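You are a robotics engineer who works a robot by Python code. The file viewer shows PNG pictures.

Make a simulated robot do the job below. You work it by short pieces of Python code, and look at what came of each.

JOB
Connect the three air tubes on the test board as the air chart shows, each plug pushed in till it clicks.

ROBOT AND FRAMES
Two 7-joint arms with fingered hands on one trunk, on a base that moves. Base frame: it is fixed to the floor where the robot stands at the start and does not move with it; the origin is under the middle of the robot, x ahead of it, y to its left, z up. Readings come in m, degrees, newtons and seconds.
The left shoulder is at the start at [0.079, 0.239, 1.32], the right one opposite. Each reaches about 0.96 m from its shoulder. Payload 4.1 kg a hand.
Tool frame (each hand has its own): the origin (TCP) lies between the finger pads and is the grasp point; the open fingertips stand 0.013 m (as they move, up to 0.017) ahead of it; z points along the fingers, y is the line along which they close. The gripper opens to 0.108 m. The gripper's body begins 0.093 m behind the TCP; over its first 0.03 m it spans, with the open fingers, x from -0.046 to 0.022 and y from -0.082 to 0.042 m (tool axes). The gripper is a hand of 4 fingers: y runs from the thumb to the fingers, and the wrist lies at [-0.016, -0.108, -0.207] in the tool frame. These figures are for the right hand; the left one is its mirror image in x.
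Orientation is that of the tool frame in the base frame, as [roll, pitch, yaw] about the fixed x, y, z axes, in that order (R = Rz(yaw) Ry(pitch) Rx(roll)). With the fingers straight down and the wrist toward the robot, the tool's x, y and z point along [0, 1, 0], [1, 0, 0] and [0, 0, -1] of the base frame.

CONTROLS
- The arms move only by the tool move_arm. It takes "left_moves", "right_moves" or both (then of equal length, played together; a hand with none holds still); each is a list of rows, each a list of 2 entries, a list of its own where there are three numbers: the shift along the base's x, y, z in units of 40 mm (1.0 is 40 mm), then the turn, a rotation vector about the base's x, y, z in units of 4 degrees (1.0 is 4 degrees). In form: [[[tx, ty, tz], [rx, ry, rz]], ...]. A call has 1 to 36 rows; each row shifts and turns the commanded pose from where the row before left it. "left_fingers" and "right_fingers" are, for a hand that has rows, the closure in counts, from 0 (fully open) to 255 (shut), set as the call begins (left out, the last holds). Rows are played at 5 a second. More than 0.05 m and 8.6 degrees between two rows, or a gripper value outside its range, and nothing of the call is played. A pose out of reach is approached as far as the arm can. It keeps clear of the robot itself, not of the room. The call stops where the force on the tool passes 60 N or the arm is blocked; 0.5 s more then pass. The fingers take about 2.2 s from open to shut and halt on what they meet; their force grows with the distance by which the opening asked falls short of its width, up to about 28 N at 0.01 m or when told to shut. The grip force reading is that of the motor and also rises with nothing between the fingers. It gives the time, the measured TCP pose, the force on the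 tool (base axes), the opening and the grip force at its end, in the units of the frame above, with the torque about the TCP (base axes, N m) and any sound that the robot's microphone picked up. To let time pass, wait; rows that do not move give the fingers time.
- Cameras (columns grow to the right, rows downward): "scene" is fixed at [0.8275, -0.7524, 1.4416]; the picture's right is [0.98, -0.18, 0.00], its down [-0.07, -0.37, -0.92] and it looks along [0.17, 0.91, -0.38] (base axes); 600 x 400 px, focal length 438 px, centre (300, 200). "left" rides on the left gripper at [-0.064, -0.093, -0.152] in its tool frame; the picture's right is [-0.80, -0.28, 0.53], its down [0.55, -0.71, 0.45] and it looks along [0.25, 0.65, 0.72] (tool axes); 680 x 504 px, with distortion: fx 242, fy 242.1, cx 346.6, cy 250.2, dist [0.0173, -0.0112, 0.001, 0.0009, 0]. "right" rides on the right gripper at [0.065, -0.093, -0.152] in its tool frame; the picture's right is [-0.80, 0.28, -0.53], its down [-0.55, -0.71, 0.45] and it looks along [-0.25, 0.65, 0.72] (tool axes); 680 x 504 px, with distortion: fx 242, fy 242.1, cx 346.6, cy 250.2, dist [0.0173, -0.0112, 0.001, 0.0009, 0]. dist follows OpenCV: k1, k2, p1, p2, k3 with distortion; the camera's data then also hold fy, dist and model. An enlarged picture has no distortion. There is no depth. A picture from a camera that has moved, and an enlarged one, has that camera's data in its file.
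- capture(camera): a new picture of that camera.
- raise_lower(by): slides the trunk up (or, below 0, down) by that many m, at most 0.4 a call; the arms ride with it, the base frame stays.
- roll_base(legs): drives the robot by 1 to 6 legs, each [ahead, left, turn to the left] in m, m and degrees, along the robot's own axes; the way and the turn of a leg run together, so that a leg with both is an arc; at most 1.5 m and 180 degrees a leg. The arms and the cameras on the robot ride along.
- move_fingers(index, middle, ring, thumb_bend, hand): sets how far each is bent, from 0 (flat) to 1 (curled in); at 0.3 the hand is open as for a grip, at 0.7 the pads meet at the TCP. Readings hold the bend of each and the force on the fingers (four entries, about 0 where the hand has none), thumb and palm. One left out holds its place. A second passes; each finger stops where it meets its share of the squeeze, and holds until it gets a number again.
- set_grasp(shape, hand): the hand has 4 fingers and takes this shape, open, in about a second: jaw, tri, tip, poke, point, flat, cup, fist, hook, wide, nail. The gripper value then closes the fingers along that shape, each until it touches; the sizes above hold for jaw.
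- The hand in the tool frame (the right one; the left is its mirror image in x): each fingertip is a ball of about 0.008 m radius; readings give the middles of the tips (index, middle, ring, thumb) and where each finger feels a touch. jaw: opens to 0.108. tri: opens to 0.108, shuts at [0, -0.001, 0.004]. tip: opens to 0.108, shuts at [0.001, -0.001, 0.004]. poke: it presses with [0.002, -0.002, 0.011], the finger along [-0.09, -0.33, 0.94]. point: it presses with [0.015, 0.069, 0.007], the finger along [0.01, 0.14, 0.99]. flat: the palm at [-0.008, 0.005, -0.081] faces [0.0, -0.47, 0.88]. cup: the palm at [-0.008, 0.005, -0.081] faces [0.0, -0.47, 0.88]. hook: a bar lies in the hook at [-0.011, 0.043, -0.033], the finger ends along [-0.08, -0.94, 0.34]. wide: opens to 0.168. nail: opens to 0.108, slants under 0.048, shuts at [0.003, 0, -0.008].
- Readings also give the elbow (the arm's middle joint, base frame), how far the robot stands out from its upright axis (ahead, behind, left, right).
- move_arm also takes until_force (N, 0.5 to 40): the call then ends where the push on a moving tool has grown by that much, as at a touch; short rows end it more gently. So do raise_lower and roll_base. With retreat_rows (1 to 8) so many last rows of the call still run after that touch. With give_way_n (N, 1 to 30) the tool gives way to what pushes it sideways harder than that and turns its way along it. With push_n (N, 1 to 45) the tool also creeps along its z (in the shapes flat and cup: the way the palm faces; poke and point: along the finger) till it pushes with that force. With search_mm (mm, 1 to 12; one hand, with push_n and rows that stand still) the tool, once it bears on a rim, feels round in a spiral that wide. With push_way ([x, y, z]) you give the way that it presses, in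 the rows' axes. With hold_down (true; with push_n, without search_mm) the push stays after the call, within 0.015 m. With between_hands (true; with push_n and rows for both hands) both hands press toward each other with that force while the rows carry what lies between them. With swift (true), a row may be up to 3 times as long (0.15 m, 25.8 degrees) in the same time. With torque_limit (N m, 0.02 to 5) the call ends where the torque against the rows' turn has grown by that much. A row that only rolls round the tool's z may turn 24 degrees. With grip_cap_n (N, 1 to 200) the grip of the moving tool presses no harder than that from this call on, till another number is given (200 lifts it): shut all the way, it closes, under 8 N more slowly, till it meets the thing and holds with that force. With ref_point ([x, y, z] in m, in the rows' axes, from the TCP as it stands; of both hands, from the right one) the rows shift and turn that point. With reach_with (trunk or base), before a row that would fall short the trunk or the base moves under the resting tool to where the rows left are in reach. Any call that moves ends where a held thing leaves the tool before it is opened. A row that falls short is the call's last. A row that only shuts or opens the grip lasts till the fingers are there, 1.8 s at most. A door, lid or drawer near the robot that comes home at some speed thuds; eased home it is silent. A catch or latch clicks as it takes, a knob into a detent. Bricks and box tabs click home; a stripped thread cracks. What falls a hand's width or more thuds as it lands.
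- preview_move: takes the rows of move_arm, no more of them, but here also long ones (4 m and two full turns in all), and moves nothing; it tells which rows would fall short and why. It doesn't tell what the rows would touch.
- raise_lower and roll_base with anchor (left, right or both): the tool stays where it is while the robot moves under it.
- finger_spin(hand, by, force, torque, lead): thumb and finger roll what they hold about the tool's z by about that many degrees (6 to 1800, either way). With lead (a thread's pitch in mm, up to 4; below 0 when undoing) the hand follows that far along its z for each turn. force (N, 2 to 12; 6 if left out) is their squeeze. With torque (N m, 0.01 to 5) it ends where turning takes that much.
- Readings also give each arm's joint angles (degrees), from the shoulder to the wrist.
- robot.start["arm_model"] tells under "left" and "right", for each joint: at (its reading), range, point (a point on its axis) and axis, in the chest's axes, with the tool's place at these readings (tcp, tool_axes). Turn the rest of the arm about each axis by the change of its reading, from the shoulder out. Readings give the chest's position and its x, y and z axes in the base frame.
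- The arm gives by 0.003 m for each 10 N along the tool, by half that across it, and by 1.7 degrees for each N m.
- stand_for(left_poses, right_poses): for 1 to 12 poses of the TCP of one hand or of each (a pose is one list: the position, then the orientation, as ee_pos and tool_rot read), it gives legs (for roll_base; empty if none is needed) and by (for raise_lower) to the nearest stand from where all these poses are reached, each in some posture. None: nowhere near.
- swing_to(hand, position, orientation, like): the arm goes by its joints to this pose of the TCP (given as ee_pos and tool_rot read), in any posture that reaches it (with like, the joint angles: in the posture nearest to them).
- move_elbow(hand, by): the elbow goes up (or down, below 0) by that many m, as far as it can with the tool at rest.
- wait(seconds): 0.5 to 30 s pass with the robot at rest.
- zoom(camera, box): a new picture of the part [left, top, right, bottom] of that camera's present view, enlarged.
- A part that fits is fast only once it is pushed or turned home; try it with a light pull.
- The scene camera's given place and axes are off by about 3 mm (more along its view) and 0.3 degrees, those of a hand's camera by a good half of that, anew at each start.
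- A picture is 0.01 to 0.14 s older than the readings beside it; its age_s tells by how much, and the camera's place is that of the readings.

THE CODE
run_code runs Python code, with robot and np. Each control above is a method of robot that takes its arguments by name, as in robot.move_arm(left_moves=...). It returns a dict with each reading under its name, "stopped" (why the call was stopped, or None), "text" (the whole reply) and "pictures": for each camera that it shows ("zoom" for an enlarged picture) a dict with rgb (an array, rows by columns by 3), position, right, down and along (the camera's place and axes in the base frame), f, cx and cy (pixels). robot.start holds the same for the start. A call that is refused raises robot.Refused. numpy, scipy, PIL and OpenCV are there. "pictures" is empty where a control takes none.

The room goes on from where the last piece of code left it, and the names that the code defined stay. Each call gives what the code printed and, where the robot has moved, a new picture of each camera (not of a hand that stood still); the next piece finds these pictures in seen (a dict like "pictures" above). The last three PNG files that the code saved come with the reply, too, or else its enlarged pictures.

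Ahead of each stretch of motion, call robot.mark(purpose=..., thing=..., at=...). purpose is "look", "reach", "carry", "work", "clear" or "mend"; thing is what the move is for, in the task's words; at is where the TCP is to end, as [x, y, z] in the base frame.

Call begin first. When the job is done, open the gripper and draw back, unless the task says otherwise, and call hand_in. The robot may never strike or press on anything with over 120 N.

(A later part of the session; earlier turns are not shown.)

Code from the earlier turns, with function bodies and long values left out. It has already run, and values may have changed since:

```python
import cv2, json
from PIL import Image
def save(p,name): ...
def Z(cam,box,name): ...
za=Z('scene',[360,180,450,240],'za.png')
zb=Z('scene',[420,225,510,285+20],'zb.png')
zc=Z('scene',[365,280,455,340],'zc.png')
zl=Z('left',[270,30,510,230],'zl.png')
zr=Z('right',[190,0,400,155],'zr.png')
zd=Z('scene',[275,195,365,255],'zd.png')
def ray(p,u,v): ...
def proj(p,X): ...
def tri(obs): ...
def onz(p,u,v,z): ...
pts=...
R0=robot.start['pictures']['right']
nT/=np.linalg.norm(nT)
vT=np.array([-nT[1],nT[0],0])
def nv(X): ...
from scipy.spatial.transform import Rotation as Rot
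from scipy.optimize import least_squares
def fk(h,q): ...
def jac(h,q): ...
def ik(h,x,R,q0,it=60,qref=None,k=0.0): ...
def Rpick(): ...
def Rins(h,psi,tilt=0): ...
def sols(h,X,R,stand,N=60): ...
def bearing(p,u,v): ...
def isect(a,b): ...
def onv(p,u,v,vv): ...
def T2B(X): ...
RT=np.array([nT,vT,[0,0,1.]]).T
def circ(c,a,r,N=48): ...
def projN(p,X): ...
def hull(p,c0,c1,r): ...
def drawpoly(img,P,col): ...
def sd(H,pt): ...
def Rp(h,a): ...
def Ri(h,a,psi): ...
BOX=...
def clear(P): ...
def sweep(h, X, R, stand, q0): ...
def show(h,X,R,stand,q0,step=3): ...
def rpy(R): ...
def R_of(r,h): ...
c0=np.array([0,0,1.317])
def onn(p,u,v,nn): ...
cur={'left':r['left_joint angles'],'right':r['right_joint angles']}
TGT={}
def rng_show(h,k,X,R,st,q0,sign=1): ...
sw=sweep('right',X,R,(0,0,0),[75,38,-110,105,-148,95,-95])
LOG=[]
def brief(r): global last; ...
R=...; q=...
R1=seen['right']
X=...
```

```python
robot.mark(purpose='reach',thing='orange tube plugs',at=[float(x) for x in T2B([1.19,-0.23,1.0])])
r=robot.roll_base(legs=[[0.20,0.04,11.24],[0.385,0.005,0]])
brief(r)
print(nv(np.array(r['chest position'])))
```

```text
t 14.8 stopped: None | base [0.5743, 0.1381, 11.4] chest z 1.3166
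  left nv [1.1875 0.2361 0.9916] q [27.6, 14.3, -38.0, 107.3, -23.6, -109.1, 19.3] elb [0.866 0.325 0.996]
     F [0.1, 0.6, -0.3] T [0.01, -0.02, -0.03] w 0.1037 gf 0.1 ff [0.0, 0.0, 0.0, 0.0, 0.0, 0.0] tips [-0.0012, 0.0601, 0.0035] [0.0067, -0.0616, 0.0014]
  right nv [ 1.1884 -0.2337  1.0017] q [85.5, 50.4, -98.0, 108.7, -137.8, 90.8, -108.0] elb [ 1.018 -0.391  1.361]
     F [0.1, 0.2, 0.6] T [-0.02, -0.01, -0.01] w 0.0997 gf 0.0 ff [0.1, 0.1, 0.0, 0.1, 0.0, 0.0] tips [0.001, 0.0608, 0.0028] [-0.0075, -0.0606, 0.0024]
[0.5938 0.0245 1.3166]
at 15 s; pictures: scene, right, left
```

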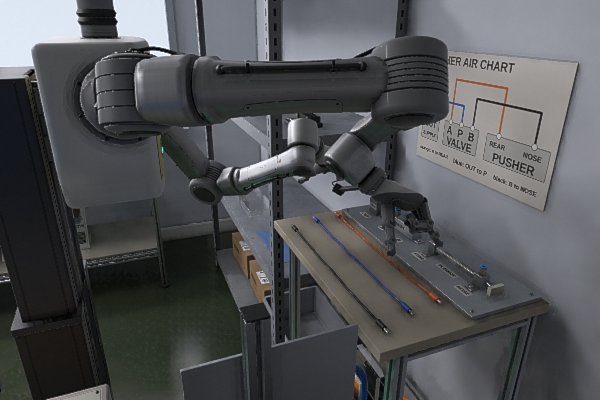

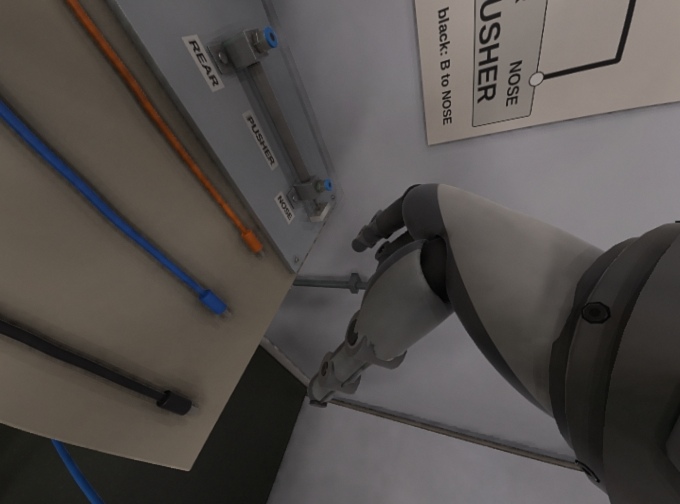

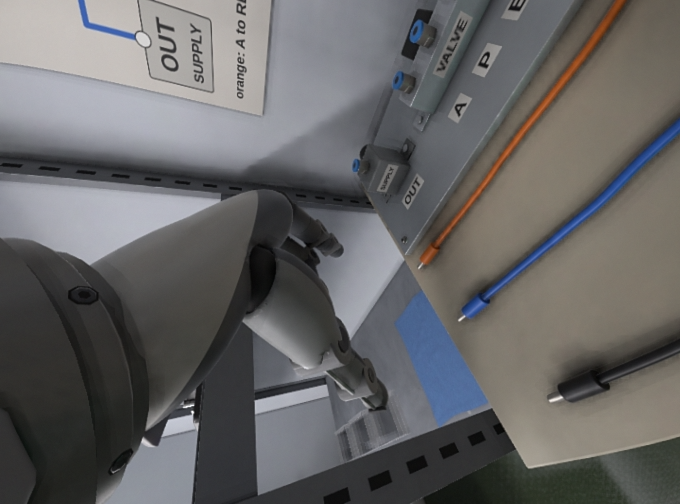

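```python
def look(cam,X,size=80,ref=None):
    p=ref if ref is not None else CAM[cam]
    u,v=proj(p,X);W,H=(600,400) if cam=='scene' else (680,504)
    w=size;hh=size*H/W
    l=min(max(u-w/2,0),W-w);t=min(max(v-hh/2,0),H-hh)
    z=robot.zoom(camera=cam,box=[int(round(l)),int(round(t)),int(round(l+w)),int(round(t+hh))])['pictures']['zoom']
    z=dict(z);z['cam']=cam
    if cam!='scene': z['tool']=(np.array(last[cam+'_ee_pos']),R_of(last,cam))
    return z
def sheet(imgs,name,cols=3,scale=1.0):
    ims=[cv2.resize(i,None,fx=scale,fy=scale,interpolation=cv2.INTER_AREA) if scale!=1 else i for i in imgs]
    h=max(i.shape[0] for i in ims);w=max(i.shape[1] for i in ims);rows=(len(ims)+cols-1)//cols
    S=np.zeros((rows*h,cols*w,3),np.uint8)
    for k,i in enumerate(ims): S[(k//cols)*h:(k//cols)*h+i.shape[0],(k%cols)*w:(k%cols)*w+i.shape[1]]=i
    Image.fromarray(S).save(name)
CAM=dict(seen)
W0={k:tri(o)[0] for k,o in pts.items()}
V1={}
for k in ('orR','blR','bkR','REAR','NOSE'): V1[('right',k)]=look('right',W0[k],76)
for k in ('orL','blL','bkL','OUT','A','P'): V1[('left',k)]=look('left',W0[k],90)
for k in ('orR','blR','bkR','orL','blL','bkL','NOSE'): V1[('scene',k)]=look('scene',W0[k],45)
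sheet([V1[k]['rgb'] for k in V1 if k[0]=='right'],'s1.png',3,0.6)
sheet([V1[k]['rgb'] for k in V1 if k[0]=='left'],'s2.png',3,0.6)
sheet([V1[k]['rgb'] for k in V1 if k[0]=='scene'],'s3.png',3,0.6)
```

```text
at 19 s; pictures: s1.png, s2.png, s3.png
```

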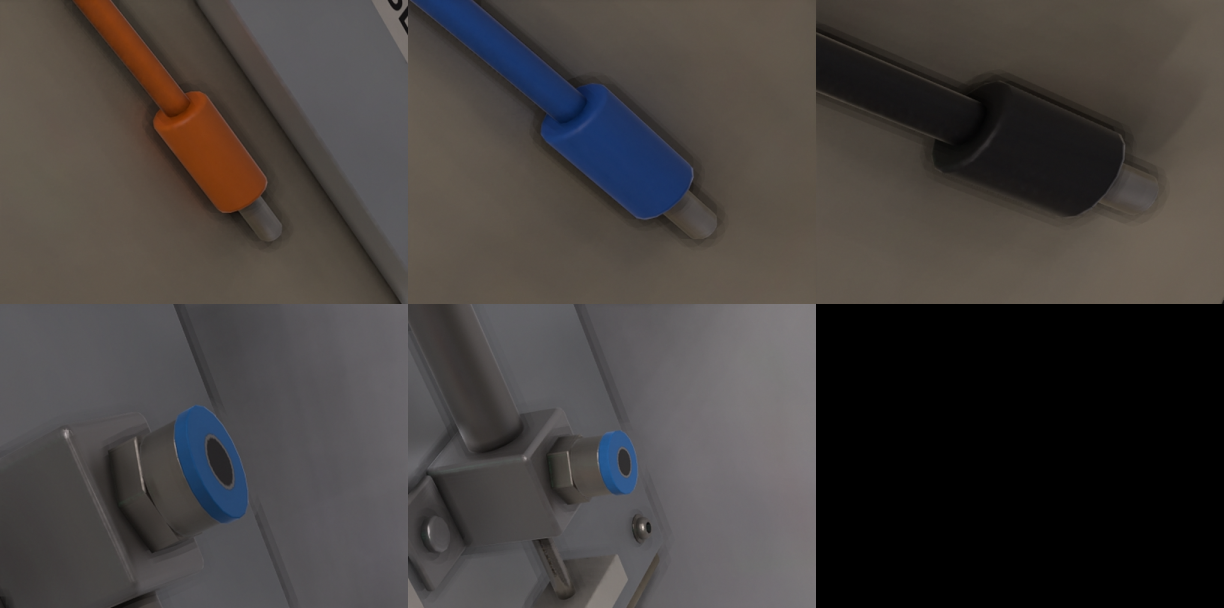

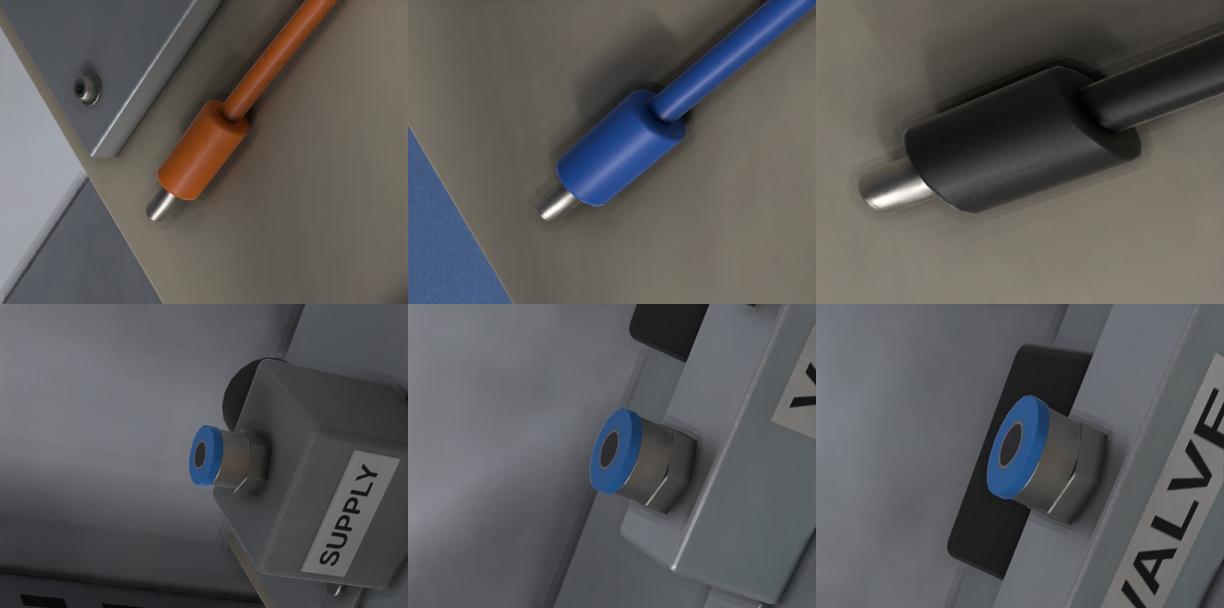

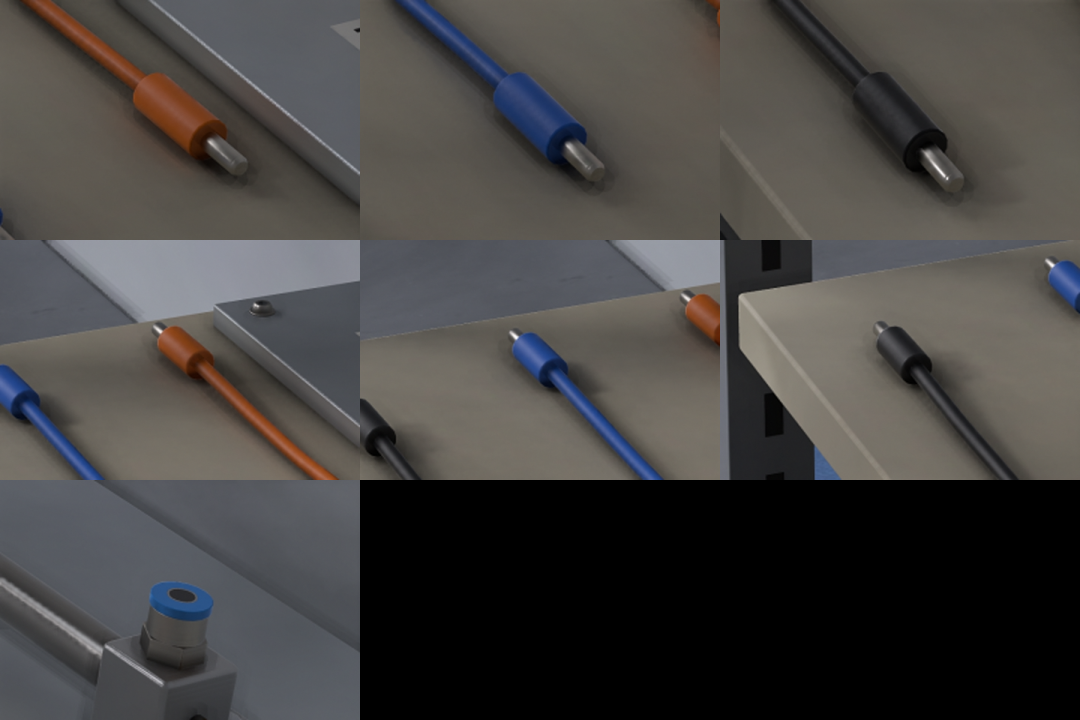

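```python
RS,LS,LST=0.0065,0.024,0.014
def cmask(img,col):
    f=cv2.GaussianBlur(img,(0,0),1.0).astype(float);R_,G_,B_=f[...,0],f[...,1],f[...,2];S=R_+G_+B_+1
    if col=='or': return ((R_-B_)/S>0.33)
    if col=='bl': return ((B_-R_)/S>0.17)
    if col=='bk': return (S<150)&((R_-B_)/S<0.035)
def edge_pts(mask):
    cs,_=cv2.findContours(mask.astype(np.uint8),cv2.RETR_LIST,cv2.CHAIN_APPROX_NONE)
    cs=[c[:,0] for c in cs if len(c)>40]
    return np.vstack(cs).astype(float)+0.5 if cs else np.zeros((0,2))
def sdist(H,P):
    # signed distance (positive outside) from points P to convex polygon H
    A=H;B=np.roll(H,-1,0);E=B-A;L=np.linalg.norm(E,axis=1);ok=L>1e-6;A=A[ok];E=E[ok]/L[ok,None]
    N=np.c_[E[:,1],-E[:,0]];c=H.mean(0);N*=np.sign(((A-c)*N).sum(1))[:,None]
    return (P@N.T-(A*N).sum(1)).max(1)
def hull64(p,c0,c1,r):
    a=np.array(c1)-np.array(c0);P=projN(p,np.vstack([circ(c0,a,r),circ(c1,a,r)]))
    idx=cv2.convexHull(P.astype(np.float32),returnPoints=False)[:,0];return P[idx]
def fit_flat(p,col,c,ax,z=None,freer=False):
    P=edge_pts(cmask(p['rgb'],col));c=np.array(c,float)
    if z is not None: c[2]=z
    yaw=np.arctan2(ax[1],ax[0]);px=p['f']/((c-p['position'])@p['along'])/1000
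    x=np.array([c[0]*1000,c[1]*1000,np.degrees(yaw),RS*1000,LS*1000])
    def mk(x):
        C=np.array([x[0]/1000,x[1]/1000,c[2]]);a=np.array([np.cos(np.radians(x[2])),np.sin(np.radians(x[2])),0])
        r_,l_=(x[3]/1000,x[4]/1000) if freer else (RS,LS)
        return C,a,hull64(p,C-a*l_/2,C+a*l_/2,r_)
    # start: move the centre to the thickest part of the mask
    m=cmask(p['rgb'],col).astype(np.uint8);k=int(px*9)|1
    mo=cv2.morphologyEx(m,cv2.MORPH_OPEN,cv2.getStructuringElement(cv2.MORPH_ELLIPSE,(k,k)))
    n_,lab,stt,cen=cv2.connectedComponentsWithStats(mo)
    if n_>1:
        u0=projN(p,c[None])[0];j=1+np.argmin(np.linalg.norm(cen[1:]-u0,axis=1));C=onz(p,*cen[j],c[2]);x[:2]=C[:2]*1000
    for gate in (3,1.5,0.7,0.4):
        d=sdist(mk(x)[2],P);Q=P[np.abs(d)<gate*px]
        x=least_squares(lambda x:np.r_[sdist(mk(x)[2],Q)/px,1e-3*(x[3]-RS*1000),1e-3*(x[4]-LS*1000)],x,loss='soft_l1',f_scale=0.15,diff_step=None,x_scale=1).x
    C,a,H=mk(x);img=p['rgb'].copy();drawpoly(img,H-0.5,(255,255,0));drawpoly(img,hull64(p,C+a*LS/2,C+a*(LS/2+LST),0.003)-0.5,(0,255,0))
    return C,a,x[3:],img
def hole(p,X):
    img=p['rgb'];m=cmask(img,'bl').astype(np.uint8)
    cs,hi=cv2.findContours(m,cv2.RETR_CCOMP,cv2.CHAIN_APPROX_NONE);u0=projN(p,np.array(X)[None])[0];best=None
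    for c,h_ in zip(cs,hi[0]):
        if h_[3]>=0 and len(c)>15:
            e=cv2.fitEllipse(c);d=np.linalg.norm(np.array(e[0])-u0)
            if best is None or d<best[0]:best=(d,e)
    return None if best is None else (np.array(best[1][0])+0.5,best[1][1],best[0])
ims=[];OBS=[]
AX0={k:(vT if k[-1]=='L' else -vT) for k in ('orR','blR','bkR','orL','blL','bkL')}
for (cam,k),p in V1.items():
    if k in AX0:
        C,a,dim,img=fit_flat(p,k[:2],W0[k],AX0[k],0.855,True);ims.append(img)
        print(cam,k,nv(C),np.round(np.degrees(np.arctan2(a@nT,abs(a@vT))),1),dim)
    else: print(cam,k,hole(p,W0[k]))
sheet(ims,'s1.png',4,0.55)
```

```text
right orR [ 1.2602 -0.2336  0.855 ] -0.2 [ 6.1605 25.6517]
right blR [ 1.1788 -0.2426  0.855 ] -0.0 [ 6.2777 25.521 ]
right bkR [ 1.0963 -0.278   0.855 ] 1.1 [ 4.5898 20.5977]
right REAR (array([366.1752, 263.0002]), (38.25642776489258, 99.9402847290039), np.float64(24.63936682700607))
right NOSE (array([360.7036, 263.9102]), (24.92060661315918, 53.789955139160156), np.float64(16.950750339540676))
left orL [1.257  0.2543 0.855 ] -0.2 [ 6.0423 25.5569]
left blL [1.1772 0.2456 0.855 ] -0.2 [ 6.2588 25.4726]
left bkL [1.0926 0.2154 0.855 ] 0.6 [ 5.4353 25.4522]
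left OUT (array([333.7841, 251.1003]), (20.180368423461914, 49.9211540222168), np.float64(7.626308800218081))
left A (array([335.4775, 242.4982]), (28.87305450439453, 71.1666030883789), np.float64(12.462877172197798))
left P (array([324.7661, 234.635 ]), (31.50301170349121, 86.78471374511719), np.float64(8.394290722056322))
scene orR [ 1.2605 -0.2321  0.855 ] -0.3 [ 5.9412 26.2115]
scene blR [ 1.1791 -0.2409  0.855 ] 0.1 [ 6.2262 25.8425]
scene bkR [ 1.0968 -0.27    0.855 ] 1.0 [ 5.7445 23.7151]
scene orL [1.2594 0.2588 0.855 ] 0.1 [ 5.9767 25.7218]
scene blL [1.179  0.2506 0.855 ] -0.1 [ 6.2115 25.6276]
scene bkL [1.0193 0.1751 0.855 ] 18.0 [ 9.1546 38.7871]
scene NOSE (array([303.8076, 192.423 ]), (23.4908390045166, 53.1143798828125), np.float64(12.239779477389089))
at 19 s; pictures: s1.png
```

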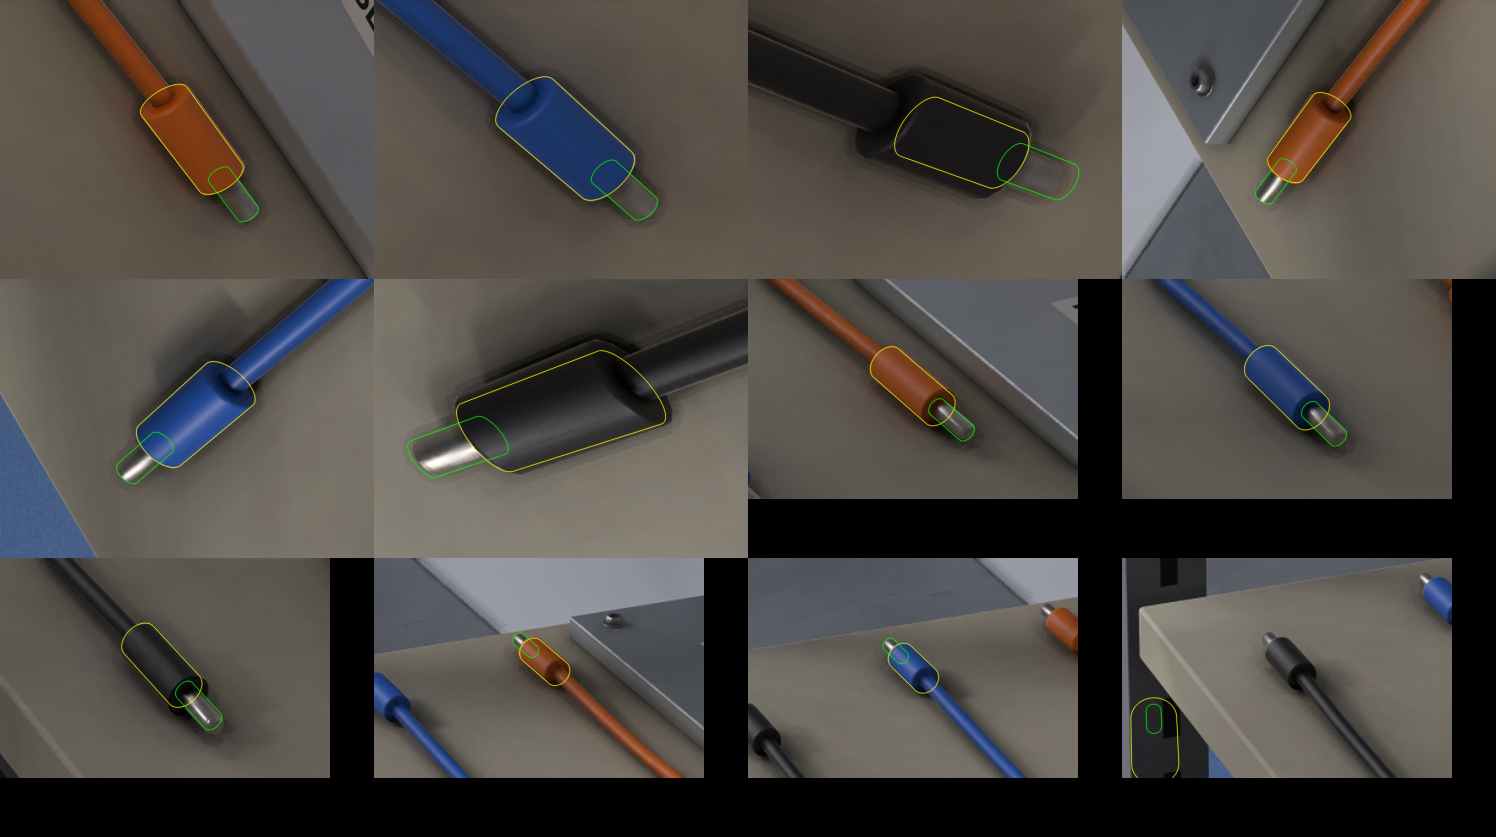

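```python
RS,LS,LST=0.00625,0.026,0.013
for p,cam in ((za,'scene'),(zb,'scene'),(zc,'scene'),(zd,'scene'),(zl,'left'),(zr,'right')):
    p['cam']=cam
    if cam!='scene': p['tool']=(np.array(robot.start[cam+'_ee_pos']),R_of(robot.start,cam))
OBS=[]  # (key, picture, uv, sigma_px)
for k in ('OUT','A','P','B'): OBS.append((k,za,hole(za,W0[k])[0],0.7))
for k in ('REAR','NOSE'): OBS.append((k,zb,hole(zb,W0[k])[0],0.7))
for k,o in pts.items():
    if k in ('tblFR','tblFL','boardFR') or k[:2]=='bk': continue
    for p,u,v in o:
        if p is zl or p is zr: OBS.append((k,p,np.array([u+0.5,v+0.5]),1.2))
for (cam,k),p in V1.items():
    if k[:2]=='bk': continue
    if k in AX0:
        C,a,dim,img=fit_flat(p,k[:2],W0[k],AX0[k],0.855);OBS.append((k,p,projN(p,C[None])[0],1.5))
    elif cam!='scene': OBS.append((k,p,hole(p,W0[k])[0],1.5))
CORR={c:np.zeros(6) for c in ('scene','left','right')}
def fixp(p,c=None,e=None):
    c=CORR[p['cam']] if c is None else c
    B=np.array([p['right'],p['down'],p['along']]).T
    U,_,Vt=np.linalg.svd(B);B=U@Vt
    B2=B@Rot.from_rotvec(np.radians(c[3:])).as_matrix();pos=np.array(p['position'])+B@c[:3]/1000
    if e is not None:
        B2=Rot.from_rotvec(np.radians(e[3:])).as_matrix()@B2;pos=pos+e[:3]/1000
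    q=dict(p);q['position']=pos;q['right'],q['down'],q['along']=B2.T;return q
W={k:W0[k].copy() for k in ('OUT','A','P','B','REAR','NOSE','orR','blR','orL','blL')}
def bundle(verbose=True):
    keys=list(W);cams=['scene','left','right']
    views=sorted({(p['cam'],)+tuple(np.round(p['position'],3)) for k,p,uv,s in OBS if p['cam']!='scene'})
    vi=lambda p:views.index((p['cam'],)+tuple(np.round(p['position'],3)))
    x0=np.r_[np.concatenate([CORR[c] for c in cams]),np.concatenate([W[k]*1000 for k in keys]),np.zeros(6*len(views))]
    def un(x):
        return {c:x[6*i:6*i+6] for i,c in enumerate(cams)},{k:x[18+3*i:21+3*i]/1000 for i,k in enumerate(keys)},x[18+3*len(keys):].reshape(-1,6)
    def res(x):
        C,P,E=un(x);o=[]
        for k,p,uv,s in OBS:
            q=fixp(p,C[p['cam']],None if p['cam']=='scene' else E[vi(p)]);o+=list((projN(q,P[k][None])[0]-uv)/s)
        o+=list(C['scene']/[3,3,5,.3,.3,.3])+list(C['left']/[1.7,1.7,2.5,.17,.17,.17])+list(C['right']/[1.7,1.7,2.5,.17,.17,.17])
        o+=list((E/[.3,.3,.3,.05,.05,.05]).ravel())
        for grp in (('orR','blR','orL','blL'),('A','P','B'),('REAR','NOSE')):
            o+=[(P[g][2]-P[grp[0]][2])/0.0001 for g in grp[1:]]
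        o+=list((P['A']+P['B']-2*P['P'])/0.0002)
        return np.array(o)
    s=least_squares(res,x0,loss='soft_l1',f_scale=2);C,P,E=un(s.x)
    cov=np.linalg.inv(s.jac.T@s.jac);sg=np.sqrt(np.diag(cov))
    for c in cams: CORR[c]=C[c].copy()
    for k in keys: W[k]=P[k].copy()
    if verbose:
        print('rms',np.sqrt(np.mean(s.fun[:2*len(OBS)]**2)),'max',np.abs(s.fun).max())
        for c in cams: print(c,np.round(C[c],2))
        for i,k in enumerate(keys): print(k,nv(W[k]),np.round(sg[18+3*i:21+3*i],1))
bundle()
```

```text
rms 0.4078388598639178 max 1.4079102223062043
scene [ 0.93 -0.2   3.99 -0.09  0.02  0.01]
left [-0.03 -0.24 -0.74  0.19 -0.13  0.07]
right [-0.26  0.53  0.18  0.11  0.03 -0.05]
OUT [1.387  0.2165 0.9282] [1.8 1.4 1.3]
A [1.3866 0.1133 0.914 ] [1.7 1.2 1.2]
P [1.3864 0.0712 0.914 ] [1.7 1.2 1.2]
B [1.3862 0.0291 0.914 ] [1.7 1.2 1.2]
REAR [ 1.3859 -0.0691  0.9121] [1.8 1.3 1.2]
NOSE [ 1.3854 -0.2392  0.9121] [1.9 1.3 1.2]
orR [ 1.2597 -0.2333  0.8556] [1.6 1.3 1.2]
blR [ 1.1785 -0.2424  0.8556] [1.5 1.3 1.2]
orL [1.2579 0.2532 0.8556] [1.6 1.4 1.2]
blL [1.1779 0.245  0.8556] [1.5 1.3 1.2]
at 19 s; pictures: none, as the robot has not moved
```

```python
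def pose(h,r=None):
    r=last if r is None else r
    return np.array(r[h+'_ee_pos']),R_of(r,h)
def ease(N):
    t=np.arange(N+1)/N
    return t if N<4 else 0.35*t+0.65*(3*t**2-2*t**3)
def rows_from(poses):
    out=[]
    for (x0,R0_),(x1,R1_) in zip(poses[:-1],poses[1:]):
        out.append([[float(v) for v in (x1-x0)/0.04],[float(v) for v in np.degrees(Rot.from_matrix(R1_@R0_.T).as_rotvec())/4]])
    return out
def lerp(p0,p1,t):
    w=Rot.from_matrix(p1[1]@p0[1].T).as_rotvec()
    return p0[0]+t*(p1[0]-p0[0]),Rot.from_rotvec(t*w).as_matrix()@p0[1]
def plan(T,step=0.02,ang=4.5,N=None):
    if N is None:
        N=1
        for h,(x,R) in T.items():
            x0,R0_=pose(h);N=max(N,int(np.ceil(np.linalg.norm(x-x0)/step)),int(np.ceil(np.degrees(Rot.from_matrix(R@R0_.T).magnitude())/ang)))
    return {h+'_moves':rows_from([lerp(pose(h),T[h],t) for t in ease(N)]) for h in T}
def err(T):
    for h,(x,R) in T.items():
        x0,R0_=pose(h);print('  err',h,np.round(nv(x0-x)*1000,1),'mm',np.round(nv(np.degrees(Rot.from_matrix(R0_@R.T).as_rotvec())),2),'deg')
def chest(r=None):
    r=last if r is None else r
    return np.array(r['chest position']),np.array(r['chest axes']).T
def armclear(h,q=None):
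    c,Rc=chest();q=last[h+'_joint angles'] if q is None else q
    P=fk(h,q)[2]@Rc.T+c
    return clear(P@RT)
BOX['regul']=([0.73,-0.46,0.8],[0.97,-0.385,1.02])
p=V1[('left','orL')];pf=fixp(p)
print('board foot',nv(onz(pf,190,260,0.8494)),nv(onz(pf,383,8,0.8494)))
p=V1[('right','orR')];pf=fixp(p)
print('board foot',nv(onz(pf,312,0,0.8494)),nv(onz(pf,668,505,0.8494)))
A_=45
PC=np.array([0,0,0.005])
HOV={h:(W[k]+[0,0,0.04]-RT@Rp(h,A_)@PC,RT@Rp(h,A_)) for h,k in (('left','orL'),('right','orR'))}
T={h:lerp(pose(h),HOV[h],0.5) for h in HOV}
for h in HOV: print(h,nv(T[h][0]))
mv=plan(T,N=8)
print(robot.preview_move(**mv)['text'])
robot.mark(purpose='reach',thing='orange tube plugs',at=[float(x) for x in W['orR']])
r=robot.move_arm(**mv,left_fingers=198,right_fingers=198);brief(r);err(T);print(armclear('left'),armclear('right'))
```

```text
board foot [1.2879 0.2867 0.8494] [1.2839 0.2238 0.8494]
board foot [ 1.2838 -0.2079  0.8494] [ 1.2851 -0.3135  0.8494]
left [1.2227 0.2429 0.9454]
right [ 1.2241 -0.2317  0.9504]
every row is in reach
left fingertips at the last pose, as now bent (base frame): [[1.212, 0.491, 0.94], [1.155, 0.45, 0.989], [1.149, 0.457, 1.006], [1.092, 0.471, 0.947]]
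right fingertips at the last pose, as now bent (base frame): [[1.308, 0.022, 0.946], [1.239, 0.035, 0.993], [1.236, 0.028, 1.012], [1.189, -0.008, 0.952]]
t 24.1 stopped: None | base [0.5742, 0.1381, 11.4] chest z 1.3161
  left nv [1.2239 0.2442 0.9442] q [28.3, 14.6, -39.6, 95.8, -24.2, -100.6, 22.9] elb [0.872 0.323 1.001]
     F [-0.3, 0.1, 0.0] T [-0.01, 0.02, 0.0] w 0.0236 gf 0.0 ff [0.0, 0.0, 0.1, 0.1, 0.0, 0.0] tips [-0.0003, 0.0199, 0.0041] [0.0012, -0.0207, 0.0035]
  right nv [ 1.2252 -0.2322  0.949 ] q [81.9, 43.4, -100.3, 96.7, -141.4, 87.8, -110.3] elb [ 1.035 -0.361  1.324]
     F [-0.6, 0.4, -0.1] T [-0.02, 0.03, 0.01] w 0.0232 gf 0.1 ff [0.1, 0.0, 0.1, 0.0, 0.0, 0.0] tips [0.0011, 0.019, 0.0042] [-0.0009, -0.0211, 0.0032]
  + left joints allow a turn about the tool's z of : [240.0, -90.0]
  + right joints allow a turn about the tool's z of : [300.0, -50.0]
  err left [ 1.2  1.3 -1.2] mm [-0.15  0.12  0.22] deg
  err right [ 1.1 -0.5 -1.4] mm [-0.    0.33 -0.17] deg
(0.076, 'rpost') (0.177, 'table')
at 24 s; pictures: scene, right, left
```

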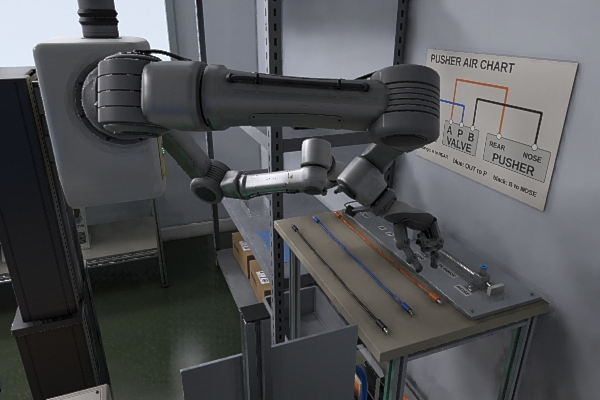

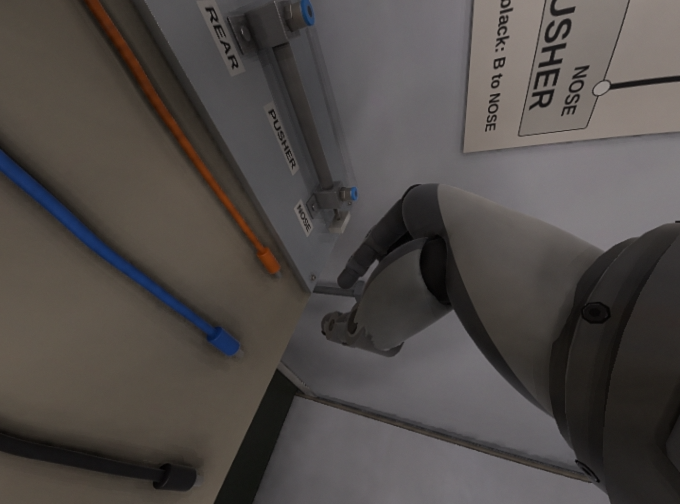

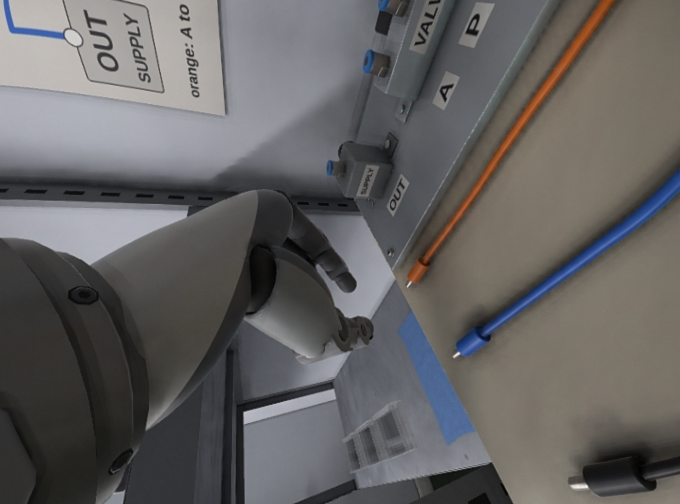

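```python
CAM=dict(seen)
def addobs(cam,keys,size=80):
    ims=[]
    for k in keys:
        p=look(cam,W[k],size);pf=fixp(p)
        if k in AX0:
            C,a,dim,img=fit_flat(pf,k[:2],W[k],AX0[k],W[k][2]);uv=projN(pf,C[None])[0]
            print(cam,k,nv(C),'d',np.round(nv(C-W[k])*1000,1),'yaw',np.round(np.degrees(np.arctan2(a@nT,abs(a@vT))),1))
        else:
            hh=hole(pf,W[k])
            if hh is None: print(cam,k,'no hole');ims.append(p['rgb']);continue
            uv=hh[0];img=p['rgb'].copy();cv2.circle(img,(int(uv[0]),int(uv[1])),3,(255,255,0),1)
            print(cam,k,'miss px',np.round(uv-projN(pf,W[k][None])[0],1))
            if hh[2]>60: ims.append(img);continue
        OBS.append((k,p,uv,1.5));ims.append(img)
    return ims
ims=addobs('right',['orR','blR','REAR','NOSE'])+addobs('left',['orL','blL','OUT','A'])
sheet(ims,'s1.png',4,0.5);bundle()
x,R=pose('right');p1=look('scene',x+R@[0,0,-0.015],66)
p2=look('right',x+R@PC,110);x,R=pose('left');p3=look('left',x+R@PC,110)
def drawtips(p,h):
    img=p['rgb'].copy();pf=fixp(p);x,R=pose(h)
    for t in last[h+'_fingertips']:
        X=x+R@np.array(t);drawpoly(img,projN(pf,circ(X,X-pf['position'],0.008)),(255,255,0))
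    return img
sheet([drawtips(p1,'right'),drawtips(p2,'right'),drawtips(p3,'left')],'s2.png',3,0.9)
# emulate the arm's own choice of posture
def follow(h,q0,poses):
    c,Rc=chest();x0,R0_,_,_=fk(h,q0);out=[np.array(q0,float)];q=out[0]
    dx=x0-Rc.T@(poses[0][0]-c)
    for x,R in poses[1:]:
        q,e,P=ik(h,Rc.T@(x-c)+dx,Rc.T@R,q,it=25);out.append(q)
        if e>2e-3: print('   short',h,round(e,4),np.round(q))
    return out
for h in ('left','right'):
    a,b=LOG[-2],LOG[-1]
    print(h,np.round(follow(h,a[h+'_joint angles'],[lerp(pose(h,a),pose(h,b),t) for t in ease(8)])[-1],1),b[h+'_joint angles'])
```

```text
right orR [ 1.2618 -0.2335  0.8556] d [ 2.1 -0.2  0. ] yaw 0.3
right blR [ 1.1809 -0.2431  0.8556] d [ 2.3 -0.7  0. ] yaw 0.2
right REAR miss px [10.3 14.4]
right NOSE miss px [ 4.2 -3.2]
left orL [1.2577 0.2542 0.8556] d [-0.2  1.   0. ] yaw 0.4
left blL [1.1773 0.2455 0.8556] d [-0.6  0.5  0. ] yaw 0.0
left OUT miss px [-5.4  2.1]
left A miss px [-3.9 -0.8]
rms 0.47520489039222485 max 3.7157083728820637
scene [ 1.14 -0.09  2.83 -0.09  0.02 -0.07]
left [ 0.07 -0.96 -0.68  0.2  -0.11  0.02]
right [-0.1   1.1  -0.84  0.1   0.08 -0.03]
OUT [1.3869 0.2159 0.9286] [1.8 1.4 1.2]
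A [1.3867 0.1127 0.9144] [1.7 1.2 1.1]
P [1.3866 0.0707 0.9144] [1.6 1.2 1.1]
B [1.3865 0.0287 0.9144] [1.7 1.2 1.1]
REAR [ 1.3863 -0.0696  0.9127] [1.7 1.3 1.1]
NOSE [ 1.3859 -0.2398  0.9127] [1.8 1.3 1.1]
orR [ 1.2603 -0.2339  0.8558] [1.6 1.2 1.1]
blR [ 1.1789 -0.2431  0.8558] [1.5 1.2 1.1]
orL [1.258  0.2526 0.8558] [1.6 1.3 1.1]
blL [1.178  0.2442 0.8558] [1.5 1.3 1.1]
left [  28.5   14.8  -39.9   95.5  -23.8 -100.6   23.3] [28.3, 14.6, -39.6, 95.8, -24.2, -100.6, 22.9]
right [  81.6   43.3 -100.    96.3 -141.3   87.8 -110.7] [81.9, 43.4, -100.3, 96.7, -141.4, 87.8, -110.3]
at 24 s; pictures: s1.png, s2.png
```

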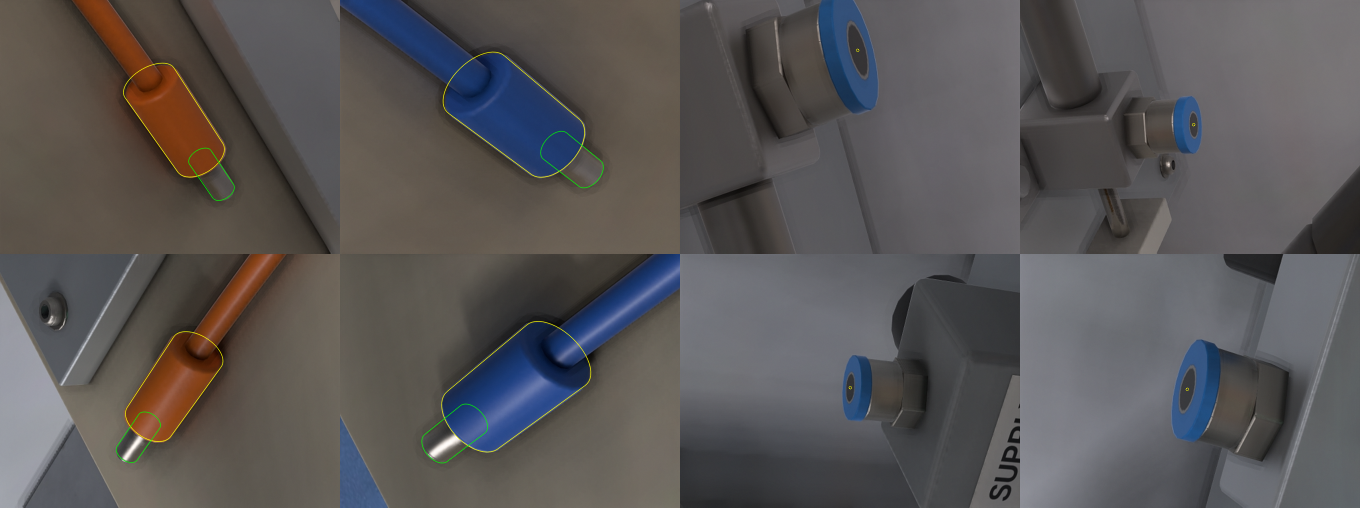

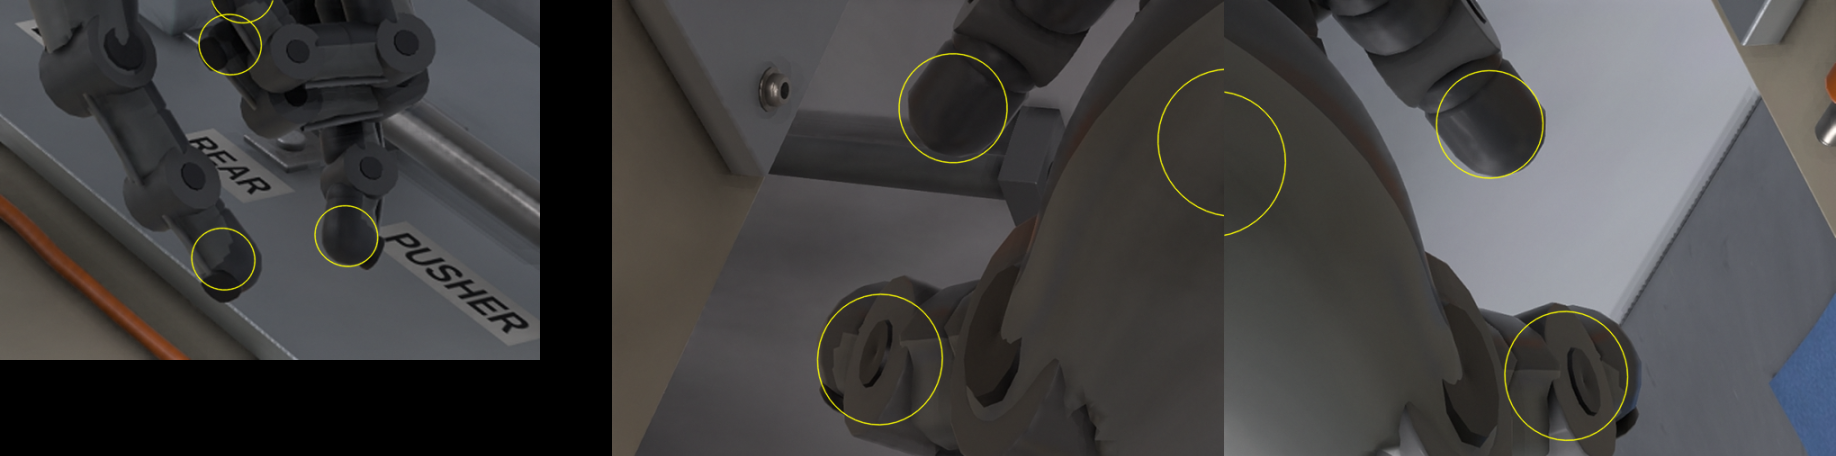

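```python
import inspect
def pinch(h,r=None):
    r=last if r is None else r
    t=np.array(r[h+'_fingertips']);return (t[0]+t[3])/2
def checkpath(h,poses):
    qs=follow(h,last[h+'_joint angles'],poses)
    print(h,'end q',np.round(qs[-1]),'min clear',min(armclear(h,q) for q in qs))
    return qs
PC=np.array([0,-0.0005,0.004])
T={h:(W[k]+np.array([0,0,0.022])-0.0015*nT-RT@Rp(h,A_)@PC,RT@Rp(h,A_)) for h,k in (('left','orL'),('right','orR'))}
for h in T: checkpath(h,[lerp(pose(h),T[h],t) for t in ease(6)])
mv=plan(T,N=6)
print(robot.preview_move(**mv)['text'][:60])
r=robot.move_arm(**mv,left_fingers=210,right_fingers=210);brief(r);err(T)
```

```text
left end q [ 30.  14. -43.  80. -25. -91.  29.] min clear (0.07, 'rpost')
right end q [  76.   35. -102.   81. -146.   83. -113.] min clear (0.102, 'table')
every row is in reach
left fingertips at the last pose, as n
t 26.0 stopped: None | base [0.5742, 0.1381, 11.4] chest z 1.3161
  left nv [1.2568 0.2483 0.8803] q [29.6, 13.4, -42.5, 80.3, -26.1, -90.5, 28.8] elb [0.878 0.315 1.   ]
     F [-0.1, 1.0, -0.1] T [0.02, -0.01, 0.03] w 0.0191 gf 0.2 ff [0.0, 0.1, 0.1, 0.0, 0.1, 0.0] tips [-0.0001, 0.0176, 0.0037] [-0.0001, -0.0182, 0.003]
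  right nv [ 1.2604 -0.2316  0.8794] q [76.6, 34.8, -102.6, 81.3, -145.7, 83.1, -112.1] elb [ 1.044 -0.319  1.267]
     F [1.0, 0.9, -0.1] T [0.01, 0.0, 0.02] w 0.0203 gf 0.2 ff [0.1, 0.0, 0.1, 0.0, 0.0, 0.0] tips [0.0001, 0.0173, 0.004] [0.0001, -0.0179, 0.0028]
  + left joints allow a turn about the tool's z of : [130.0, -90.0]
  + right joints allow a turn about the tool's z of : [90.0, -50.0]
  err left [-0.1 -1.5 -0.3] mm [-0.    0.   -0.04] deg
  err right [ 1.1 -0.6 -1.2] mm [ 0.2  -0.21 -0.03] deg
at 26 s; pictures: scene, right, left
```

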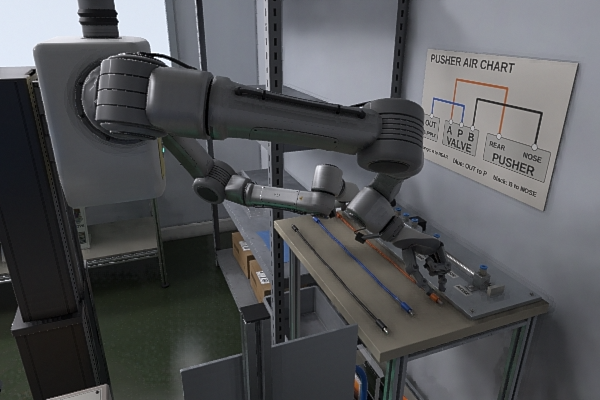

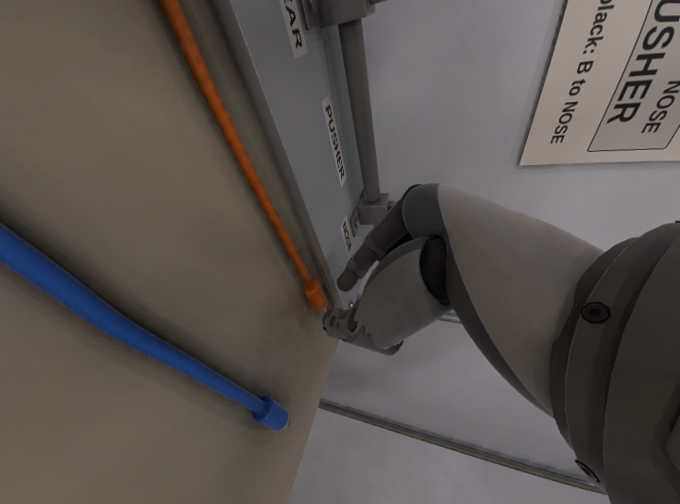

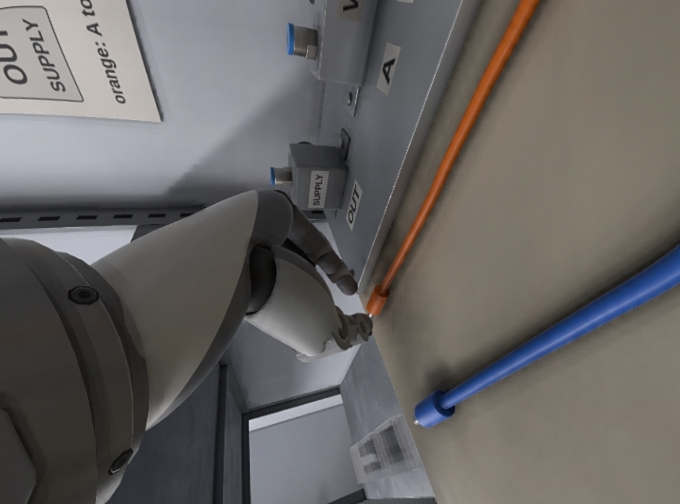

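```python
CAM=dict(seen)
VS=np.array([.5,.5,.5,.1,.1,.1])
def bundle(verbose=True):
    keys=list(W);cams=['scene','left','right']
    vk=lambda p:(p['cam'],)+tuple(np.round(p['position'],4))
    views=sorted({vk(p) for k,p,uv,s in OBS if p['cam']!='scene'})
    VI=[None if p['cam']=='scene' else views.index(vk(p)) for k,p,uv,s in OBS]
    x0=np.r_[np.concatenate([CORR[c] for c in cams]),np.concatenate([W[k]*1000 for k in keys]),np.zeros(6*len(views))]
    def un(x):
        return {c:x[6*i:6*i+6] for i,c in enumerate(cams)},{k:x[18+3*i:21+3*i]/1000 for i,k in enumerate(keys)},x[18+3*len(keys):].reshape(-1,6)
    def res(x):
        C,P,E=un(x);o=[];cache={}
        for (k,p,uv,s),vi in zip(OBS,VI):
            key=(p['cam'],vi)
            if key not in cache: cache[key]=fixp(p,C[p['cam']],None if vi is None else E[vi])
            q=cache[key];d=P[k]-q['position'];z=d@q['along']
            o+=[(p['cx']+p['f']*(d@q['right'])/z-uv[0])/s,(p['cy']+p['f']*(d@q['down'])/z-uv[1])/s]
        o+=list(C['scene']/[3,3,5,.3,.3,.3])+list(C['left']/[1.5,1.5,2,.17,.17,.17])+list(C['right']/[1.5,1.5,2,.17,.17,.17])
        o+=list((E/VS).ravel())
        for grp in (('orR','blR','orL','blL'),('A','P','B'),('REAR','NOSE')):
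            o+=[(P[g][2]-P[grp[0]][2])/0.0001 for g in grp[1:]]
        o+=list((P['A']+P['B']-2*P['P'])/0.0002)
        return np.array(o)
    s=least_squares(res,x0,loss='soft_l1',f_scale=2,max_nfev=30);C,P,E=un(s.x)
    cov=np.linalg.inv(s.jac.T@s.jac);sg=np.sqrt(np.diag(cov))
    for c in cams: CORR[c]=C[c].copy()
    for k in keys: W[k]=P[k].copy()
    if verbose:
        print('rms',np.sqrt(np.mean(s.fun[:2*len(OBS)]**2)),'max',np.abs(s.fun).max())
        for c in cams: print(c,np.round(C[c],2))
        for i,k in enumerate(keys): print(k,nv(W[k]),np.round(sg[18+3*i:21+3*i],1))
ims=addobs('right',['orR','blR'],100)+addobs('left',['orL','blL'],100)
bundle()
x,R=pose('right');p1=look('scene',x+R@[0,0,0.012],50)
p2=look('right',x+R@PC,110);x,R=pose('left');p3=look('left',x+R@PC,110)
sheet(ims,'s1.png',4,0.5)
sheet([drawtips(p1,'right'),drawtips(p2,'right'),drawtips(p3,'left')],'s2.png',3,0.9)
for h,k in (('left','orL'),('right','orR')):
    x,R=pose(h);print(h,'pinch - plug',nv(x+R@pinch(h)-W[k])*1000)
```

```text
right orR [ 1.2601 -0.2334  0.8558] d [-0.2  0.5  0. ] yaw 1.2
right blR [ 1.179  -0.2434  0.8558] d [ 0.1 -0.3  0. ] yaw 0.0
left orL [1.2583 0.2525 0.8558] d [ 0.3 -0.2  0. ] yaw 1.0
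left blL [1.178  0.2438 0.8558] d [ 0.1 -0.4  0. ] yaw -0.2
rms 0.4143726534010835 max 2.2637456903450293
scene [ 1.62 -0.04  2.77 -0.09 -0.   -0.07]
left [ 0.08 -0.68 -0.43  0.2  -0.08  0.02]
right [-0.22  0.82 -0.69  0.07  0.08 -0.02]
OUT [1.387  0.2161 0.9283] [1.6 1.3 1.2]
A [1.3868 0.1129 0.9142] [1.5 1.2 1.1]
P [1.3867 0.0709 0.9142] [1.5 1.2 1.1]
B [1.3867 0.0288 0.9142] [1.5 1.2 1.1]
REAR [ 1.3863 -0.0696  0.9125] [1.5 1.3 1.1]
NOSE [ 1.386  -0.2398  0.9125] [1.6 1.3 1.1]
orR [ 1.2605 -0.2338  0.8556] [1.4 1.2 1. ]
blR [ 1.1791 -0.2431  0.8556] [1.3 1.2 1. ]
orL [1.258  0.2528 0.8556] [1.4 1.3 1. ]
blL [1.1779 0.2443 0.8556] [1.4 1.2 1. ]
left pinch - plug [-1.4643 -2.137  22.268 ]
right pinch - plug [-0.3235 -0.1117 21.3275]
at 26 s; pictures: s1.png, s2.png
```

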